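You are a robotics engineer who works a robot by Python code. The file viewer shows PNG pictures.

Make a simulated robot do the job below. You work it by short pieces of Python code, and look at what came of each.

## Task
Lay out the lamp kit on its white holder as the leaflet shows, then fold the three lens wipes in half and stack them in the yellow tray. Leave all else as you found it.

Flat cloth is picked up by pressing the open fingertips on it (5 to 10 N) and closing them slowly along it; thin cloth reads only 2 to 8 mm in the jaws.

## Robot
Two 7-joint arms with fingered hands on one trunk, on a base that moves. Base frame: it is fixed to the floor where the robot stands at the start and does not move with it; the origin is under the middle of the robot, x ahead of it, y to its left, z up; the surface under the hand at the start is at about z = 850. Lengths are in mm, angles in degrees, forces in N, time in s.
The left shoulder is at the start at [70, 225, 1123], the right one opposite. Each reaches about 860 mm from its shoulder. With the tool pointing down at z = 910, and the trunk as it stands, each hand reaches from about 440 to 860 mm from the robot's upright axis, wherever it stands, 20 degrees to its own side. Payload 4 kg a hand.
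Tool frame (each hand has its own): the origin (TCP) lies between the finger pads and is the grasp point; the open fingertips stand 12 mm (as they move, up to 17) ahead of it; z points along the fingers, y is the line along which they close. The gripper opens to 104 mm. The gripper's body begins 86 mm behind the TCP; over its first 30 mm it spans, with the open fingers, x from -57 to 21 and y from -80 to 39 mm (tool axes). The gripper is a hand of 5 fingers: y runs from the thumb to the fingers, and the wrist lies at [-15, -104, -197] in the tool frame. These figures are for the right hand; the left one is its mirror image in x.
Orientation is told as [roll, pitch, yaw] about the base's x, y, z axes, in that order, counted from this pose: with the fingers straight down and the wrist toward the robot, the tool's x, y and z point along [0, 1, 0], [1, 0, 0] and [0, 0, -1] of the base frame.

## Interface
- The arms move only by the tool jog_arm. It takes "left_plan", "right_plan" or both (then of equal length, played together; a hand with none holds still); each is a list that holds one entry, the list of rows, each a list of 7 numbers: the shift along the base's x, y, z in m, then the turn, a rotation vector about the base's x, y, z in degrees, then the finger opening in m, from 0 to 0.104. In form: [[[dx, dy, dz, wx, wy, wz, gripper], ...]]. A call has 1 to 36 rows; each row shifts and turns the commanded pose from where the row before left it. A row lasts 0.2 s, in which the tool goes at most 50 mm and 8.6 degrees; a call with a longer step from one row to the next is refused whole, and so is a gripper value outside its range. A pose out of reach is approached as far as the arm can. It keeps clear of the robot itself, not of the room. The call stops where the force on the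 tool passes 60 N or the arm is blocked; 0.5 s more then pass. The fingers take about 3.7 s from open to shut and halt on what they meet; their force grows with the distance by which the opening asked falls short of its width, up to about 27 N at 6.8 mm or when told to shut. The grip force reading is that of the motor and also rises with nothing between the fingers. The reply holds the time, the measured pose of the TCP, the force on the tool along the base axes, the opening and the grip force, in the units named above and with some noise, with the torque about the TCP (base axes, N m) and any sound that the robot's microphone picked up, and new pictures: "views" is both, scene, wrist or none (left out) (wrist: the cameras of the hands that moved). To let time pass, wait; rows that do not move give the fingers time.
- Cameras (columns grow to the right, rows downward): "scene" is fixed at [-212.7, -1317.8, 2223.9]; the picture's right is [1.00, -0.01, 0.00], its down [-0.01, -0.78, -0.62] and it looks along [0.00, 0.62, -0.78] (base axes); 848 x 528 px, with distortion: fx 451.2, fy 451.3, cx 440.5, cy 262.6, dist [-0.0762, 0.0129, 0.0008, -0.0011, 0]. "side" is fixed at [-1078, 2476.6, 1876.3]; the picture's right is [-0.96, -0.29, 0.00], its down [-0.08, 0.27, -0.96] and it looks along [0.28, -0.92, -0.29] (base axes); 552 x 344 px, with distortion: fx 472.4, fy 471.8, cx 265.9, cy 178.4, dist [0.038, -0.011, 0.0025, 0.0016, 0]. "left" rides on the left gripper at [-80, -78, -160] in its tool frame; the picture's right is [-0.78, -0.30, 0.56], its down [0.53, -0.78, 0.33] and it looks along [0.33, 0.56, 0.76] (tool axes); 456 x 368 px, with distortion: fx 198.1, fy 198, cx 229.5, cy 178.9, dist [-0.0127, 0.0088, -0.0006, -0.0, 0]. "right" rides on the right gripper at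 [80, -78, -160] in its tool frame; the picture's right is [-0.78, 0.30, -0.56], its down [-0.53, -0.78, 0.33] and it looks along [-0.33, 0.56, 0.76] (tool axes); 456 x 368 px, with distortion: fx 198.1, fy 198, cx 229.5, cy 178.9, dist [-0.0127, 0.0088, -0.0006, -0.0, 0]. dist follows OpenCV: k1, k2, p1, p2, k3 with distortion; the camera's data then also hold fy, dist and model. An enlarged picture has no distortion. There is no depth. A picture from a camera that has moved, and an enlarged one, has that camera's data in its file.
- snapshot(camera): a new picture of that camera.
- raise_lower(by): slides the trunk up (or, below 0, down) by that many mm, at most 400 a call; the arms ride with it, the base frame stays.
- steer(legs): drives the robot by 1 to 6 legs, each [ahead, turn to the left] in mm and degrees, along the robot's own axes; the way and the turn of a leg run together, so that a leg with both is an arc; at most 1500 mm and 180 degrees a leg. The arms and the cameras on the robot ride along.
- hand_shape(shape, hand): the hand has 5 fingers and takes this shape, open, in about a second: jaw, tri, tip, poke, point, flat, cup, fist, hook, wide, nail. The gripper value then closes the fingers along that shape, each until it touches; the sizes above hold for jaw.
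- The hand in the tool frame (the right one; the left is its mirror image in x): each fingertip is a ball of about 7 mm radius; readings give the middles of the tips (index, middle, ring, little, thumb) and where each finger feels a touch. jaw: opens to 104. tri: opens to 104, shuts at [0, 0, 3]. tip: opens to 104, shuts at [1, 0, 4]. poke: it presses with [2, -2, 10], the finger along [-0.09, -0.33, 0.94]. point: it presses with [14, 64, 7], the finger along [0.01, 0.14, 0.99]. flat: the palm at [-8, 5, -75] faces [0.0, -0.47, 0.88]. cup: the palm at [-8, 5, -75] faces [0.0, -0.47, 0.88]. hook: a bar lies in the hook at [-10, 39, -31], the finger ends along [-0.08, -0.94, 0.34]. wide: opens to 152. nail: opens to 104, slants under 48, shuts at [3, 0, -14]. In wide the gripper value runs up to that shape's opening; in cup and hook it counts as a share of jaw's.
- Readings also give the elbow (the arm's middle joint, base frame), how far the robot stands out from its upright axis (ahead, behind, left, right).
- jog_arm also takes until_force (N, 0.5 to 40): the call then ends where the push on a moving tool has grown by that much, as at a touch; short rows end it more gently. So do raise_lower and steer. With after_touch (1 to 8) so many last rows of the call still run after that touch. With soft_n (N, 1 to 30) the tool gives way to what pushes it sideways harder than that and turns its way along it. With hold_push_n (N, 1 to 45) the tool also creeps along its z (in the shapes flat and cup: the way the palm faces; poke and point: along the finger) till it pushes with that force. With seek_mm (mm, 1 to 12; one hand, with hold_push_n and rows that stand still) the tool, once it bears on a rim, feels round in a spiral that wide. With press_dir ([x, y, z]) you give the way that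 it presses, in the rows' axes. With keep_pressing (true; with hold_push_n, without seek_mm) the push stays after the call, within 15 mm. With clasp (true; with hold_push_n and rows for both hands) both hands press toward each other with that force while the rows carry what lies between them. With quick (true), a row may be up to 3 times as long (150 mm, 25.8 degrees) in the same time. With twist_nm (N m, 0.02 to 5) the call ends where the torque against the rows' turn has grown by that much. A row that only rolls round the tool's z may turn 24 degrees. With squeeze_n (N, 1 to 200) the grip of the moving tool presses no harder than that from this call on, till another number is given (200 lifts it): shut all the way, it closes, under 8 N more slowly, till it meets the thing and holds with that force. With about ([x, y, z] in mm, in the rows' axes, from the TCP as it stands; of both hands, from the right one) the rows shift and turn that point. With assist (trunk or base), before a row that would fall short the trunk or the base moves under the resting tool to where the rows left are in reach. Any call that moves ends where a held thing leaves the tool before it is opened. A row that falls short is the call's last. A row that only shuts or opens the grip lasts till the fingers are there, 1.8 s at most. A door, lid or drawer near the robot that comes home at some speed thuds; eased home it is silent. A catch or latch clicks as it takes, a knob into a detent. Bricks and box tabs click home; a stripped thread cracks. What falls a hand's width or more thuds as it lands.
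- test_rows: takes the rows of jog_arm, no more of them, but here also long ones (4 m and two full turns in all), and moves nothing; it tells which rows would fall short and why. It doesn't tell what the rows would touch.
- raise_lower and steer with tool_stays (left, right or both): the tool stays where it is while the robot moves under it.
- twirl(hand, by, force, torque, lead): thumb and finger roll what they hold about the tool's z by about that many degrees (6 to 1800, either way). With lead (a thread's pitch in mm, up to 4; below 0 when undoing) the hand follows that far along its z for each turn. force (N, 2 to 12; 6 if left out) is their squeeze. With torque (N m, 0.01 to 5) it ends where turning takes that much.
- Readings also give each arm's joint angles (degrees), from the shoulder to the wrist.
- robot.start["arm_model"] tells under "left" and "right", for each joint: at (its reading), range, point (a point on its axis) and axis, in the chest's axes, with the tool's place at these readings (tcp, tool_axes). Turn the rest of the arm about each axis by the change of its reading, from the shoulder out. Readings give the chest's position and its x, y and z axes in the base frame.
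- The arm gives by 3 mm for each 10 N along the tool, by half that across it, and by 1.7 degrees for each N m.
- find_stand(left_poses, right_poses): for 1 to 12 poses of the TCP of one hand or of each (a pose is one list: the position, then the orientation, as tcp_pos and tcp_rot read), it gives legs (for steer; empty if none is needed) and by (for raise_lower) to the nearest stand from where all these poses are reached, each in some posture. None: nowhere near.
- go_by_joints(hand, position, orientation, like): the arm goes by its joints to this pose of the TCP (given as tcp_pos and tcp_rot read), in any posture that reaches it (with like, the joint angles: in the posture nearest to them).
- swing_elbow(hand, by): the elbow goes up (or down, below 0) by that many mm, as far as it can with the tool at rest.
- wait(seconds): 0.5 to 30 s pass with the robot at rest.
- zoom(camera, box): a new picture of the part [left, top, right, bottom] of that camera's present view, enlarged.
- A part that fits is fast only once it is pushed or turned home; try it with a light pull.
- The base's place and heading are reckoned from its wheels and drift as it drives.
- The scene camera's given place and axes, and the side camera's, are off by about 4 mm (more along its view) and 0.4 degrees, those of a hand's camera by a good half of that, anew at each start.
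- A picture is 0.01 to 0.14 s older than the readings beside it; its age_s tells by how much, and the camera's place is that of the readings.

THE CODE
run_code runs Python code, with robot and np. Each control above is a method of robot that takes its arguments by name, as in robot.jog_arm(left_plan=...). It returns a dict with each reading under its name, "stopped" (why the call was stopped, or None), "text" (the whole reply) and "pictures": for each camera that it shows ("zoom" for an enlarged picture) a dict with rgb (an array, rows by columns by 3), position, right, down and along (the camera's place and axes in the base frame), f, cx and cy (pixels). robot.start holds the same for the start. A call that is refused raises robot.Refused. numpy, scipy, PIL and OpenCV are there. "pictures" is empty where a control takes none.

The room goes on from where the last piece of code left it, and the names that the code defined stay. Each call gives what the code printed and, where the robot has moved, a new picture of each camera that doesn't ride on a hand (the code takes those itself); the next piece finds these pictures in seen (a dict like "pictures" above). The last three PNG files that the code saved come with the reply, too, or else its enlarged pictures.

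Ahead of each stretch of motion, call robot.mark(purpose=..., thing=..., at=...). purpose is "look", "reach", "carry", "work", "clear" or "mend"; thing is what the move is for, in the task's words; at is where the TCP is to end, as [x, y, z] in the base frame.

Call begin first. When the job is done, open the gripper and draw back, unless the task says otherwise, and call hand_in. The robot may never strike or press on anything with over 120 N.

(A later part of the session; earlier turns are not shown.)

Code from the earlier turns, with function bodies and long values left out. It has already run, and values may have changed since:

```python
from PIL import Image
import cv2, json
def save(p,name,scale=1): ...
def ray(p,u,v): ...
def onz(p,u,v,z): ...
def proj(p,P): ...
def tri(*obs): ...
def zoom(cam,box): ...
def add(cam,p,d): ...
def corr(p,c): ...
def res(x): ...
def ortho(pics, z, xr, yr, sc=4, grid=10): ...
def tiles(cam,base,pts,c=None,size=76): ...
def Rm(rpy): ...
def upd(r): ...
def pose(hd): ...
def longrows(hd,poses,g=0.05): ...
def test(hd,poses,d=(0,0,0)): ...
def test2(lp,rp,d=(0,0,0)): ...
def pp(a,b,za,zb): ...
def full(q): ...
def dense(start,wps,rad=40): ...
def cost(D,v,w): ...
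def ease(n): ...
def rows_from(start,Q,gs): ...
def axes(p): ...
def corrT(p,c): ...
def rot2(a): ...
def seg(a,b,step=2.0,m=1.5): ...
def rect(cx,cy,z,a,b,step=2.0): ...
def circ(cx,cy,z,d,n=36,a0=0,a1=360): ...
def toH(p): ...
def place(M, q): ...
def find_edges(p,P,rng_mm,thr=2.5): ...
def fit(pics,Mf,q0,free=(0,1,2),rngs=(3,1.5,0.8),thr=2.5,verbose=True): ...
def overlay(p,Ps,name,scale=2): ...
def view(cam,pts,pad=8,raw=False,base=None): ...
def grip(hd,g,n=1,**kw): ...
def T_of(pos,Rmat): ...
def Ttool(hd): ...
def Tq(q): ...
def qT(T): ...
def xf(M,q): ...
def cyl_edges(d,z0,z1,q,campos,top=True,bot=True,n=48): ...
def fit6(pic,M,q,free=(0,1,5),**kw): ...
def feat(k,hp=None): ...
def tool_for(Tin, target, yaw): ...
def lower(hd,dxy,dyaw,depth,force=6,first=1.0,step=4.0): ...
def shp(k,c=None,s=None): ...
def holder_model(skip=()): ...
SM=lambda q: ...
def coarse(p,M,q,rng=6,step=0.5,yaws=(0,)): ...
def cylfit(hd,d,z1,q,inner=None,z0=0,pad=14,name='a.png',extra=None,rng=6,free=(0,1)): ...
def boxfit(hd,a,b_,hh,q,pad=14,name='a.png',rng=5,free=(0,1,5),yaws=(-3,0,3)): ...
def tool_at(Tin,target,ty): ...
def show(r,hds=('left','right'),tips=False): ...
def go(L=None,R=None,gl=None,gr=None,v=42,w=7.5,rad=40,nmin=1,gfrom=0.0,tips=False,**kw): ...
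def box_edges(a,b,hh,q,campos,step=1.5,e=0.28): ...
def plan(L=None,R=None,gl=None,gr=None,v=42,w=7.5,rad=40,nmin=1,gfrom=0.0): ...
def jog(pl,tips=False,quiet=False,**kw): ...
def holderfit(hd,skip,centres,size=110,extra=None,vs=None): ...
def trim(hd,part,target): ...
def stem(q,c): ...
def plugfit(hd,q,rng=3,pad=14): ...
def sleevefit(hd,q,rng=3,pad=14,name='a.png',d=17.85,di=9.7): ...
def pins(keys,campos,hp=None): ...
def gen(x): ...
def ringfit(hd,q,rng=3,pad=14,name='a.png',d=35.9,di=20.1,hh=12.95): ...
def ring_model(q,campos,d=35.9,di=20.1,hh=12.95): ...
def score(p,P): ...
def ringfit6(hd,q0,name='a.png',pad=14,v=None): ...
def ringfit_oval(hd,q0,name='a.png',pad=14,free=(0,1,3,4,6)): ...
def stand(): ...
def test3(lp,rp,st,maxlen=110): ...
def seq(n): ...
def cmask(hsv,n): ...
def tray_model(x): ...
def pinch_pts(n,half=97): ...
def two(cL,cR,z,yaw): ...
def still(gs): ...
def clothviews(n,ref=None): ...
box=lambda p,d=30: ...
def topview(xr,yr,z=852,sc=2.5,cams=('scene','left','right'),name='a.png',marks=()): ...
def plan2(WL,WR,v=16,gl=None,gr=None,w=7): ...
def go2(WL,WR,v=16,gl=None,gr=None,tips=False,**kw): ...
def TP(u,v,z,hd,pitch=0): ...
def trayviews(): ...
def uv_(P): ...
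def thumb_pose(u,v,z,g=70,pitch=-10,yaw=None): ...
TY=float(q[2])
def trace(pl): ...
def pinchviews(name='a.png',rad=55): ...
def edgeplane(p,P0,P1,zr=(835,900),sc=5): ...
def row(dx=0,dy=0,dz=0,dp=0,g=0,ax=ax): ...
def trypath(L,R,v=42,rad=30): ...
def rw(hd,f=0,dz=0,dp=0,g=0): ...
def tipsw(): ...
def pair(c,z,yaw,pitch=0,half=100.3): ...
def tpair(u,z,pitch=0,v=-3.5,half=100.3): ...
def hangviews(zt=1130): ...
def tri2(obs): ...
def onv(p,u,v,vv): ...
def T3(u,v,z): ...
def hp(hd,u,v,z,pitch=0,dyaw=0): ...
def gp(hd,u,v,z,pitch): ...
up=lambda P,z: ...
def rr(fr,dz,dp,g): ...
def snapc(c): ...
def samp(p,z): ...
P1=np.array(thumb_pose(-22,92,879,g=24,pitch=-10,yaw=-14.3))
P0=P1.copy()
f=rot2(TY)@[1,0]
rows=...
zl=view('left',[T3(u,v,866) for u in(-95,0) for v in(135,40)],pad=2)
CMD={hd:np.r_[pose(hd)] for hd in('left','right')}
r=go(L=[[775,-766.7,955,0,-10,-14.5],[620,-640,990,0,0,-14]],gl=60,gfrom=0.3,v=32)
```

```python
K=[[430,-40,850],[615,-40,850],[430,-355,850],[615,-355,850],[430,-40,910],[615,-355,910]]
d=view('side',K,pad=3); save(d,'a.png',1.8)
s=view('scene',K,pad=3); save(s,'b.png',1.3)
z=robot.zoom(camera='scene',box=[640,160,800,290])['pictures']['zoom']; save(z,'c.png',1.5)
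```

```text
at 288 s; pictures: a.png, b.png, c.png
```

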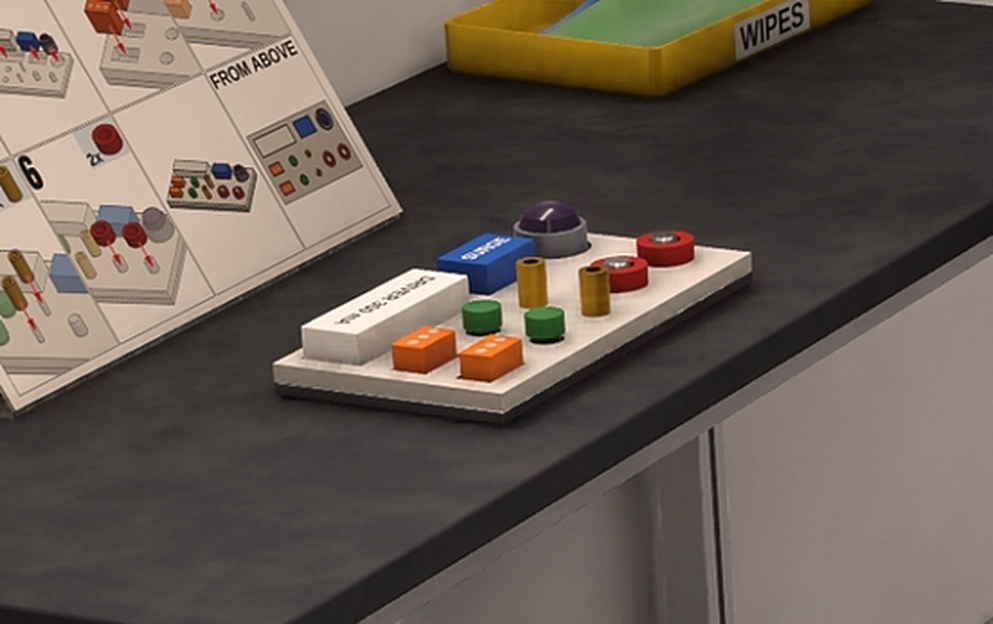

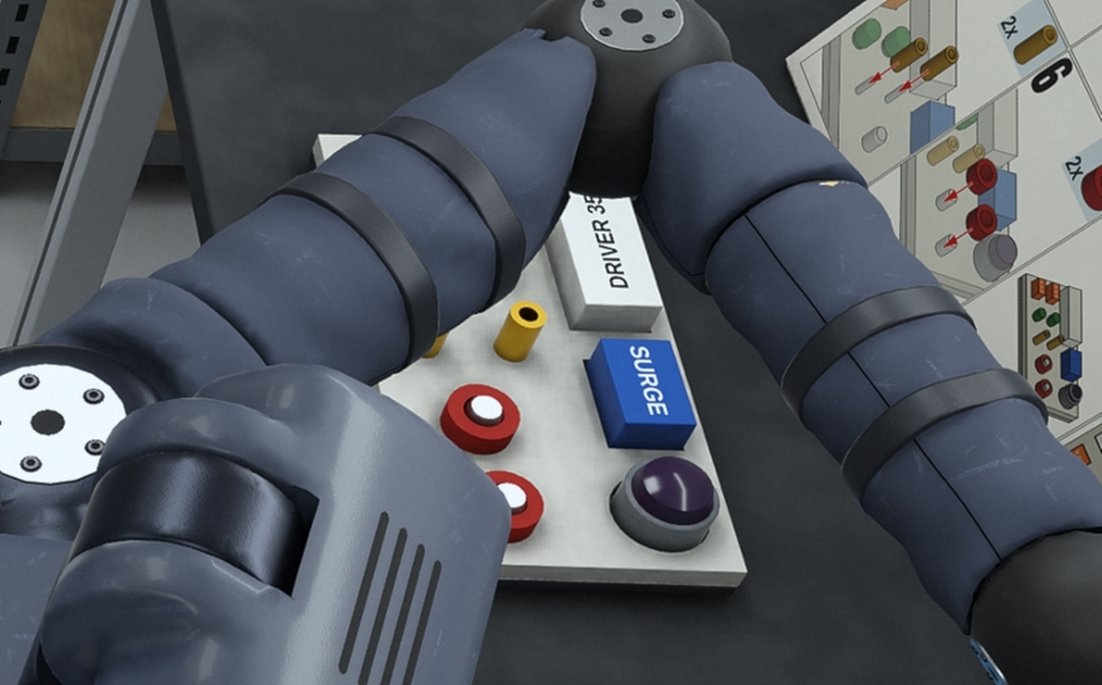

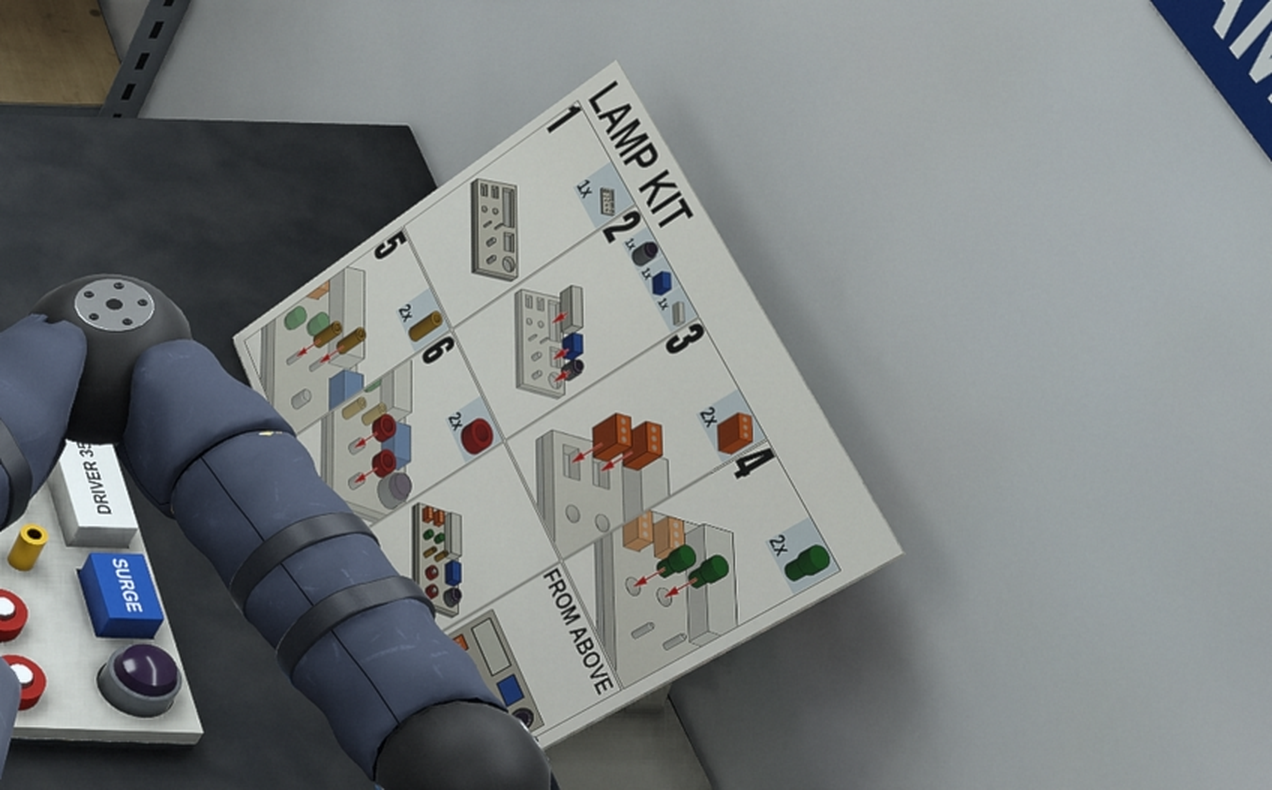

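Request:
hand_in()

```text
Handed in.
```

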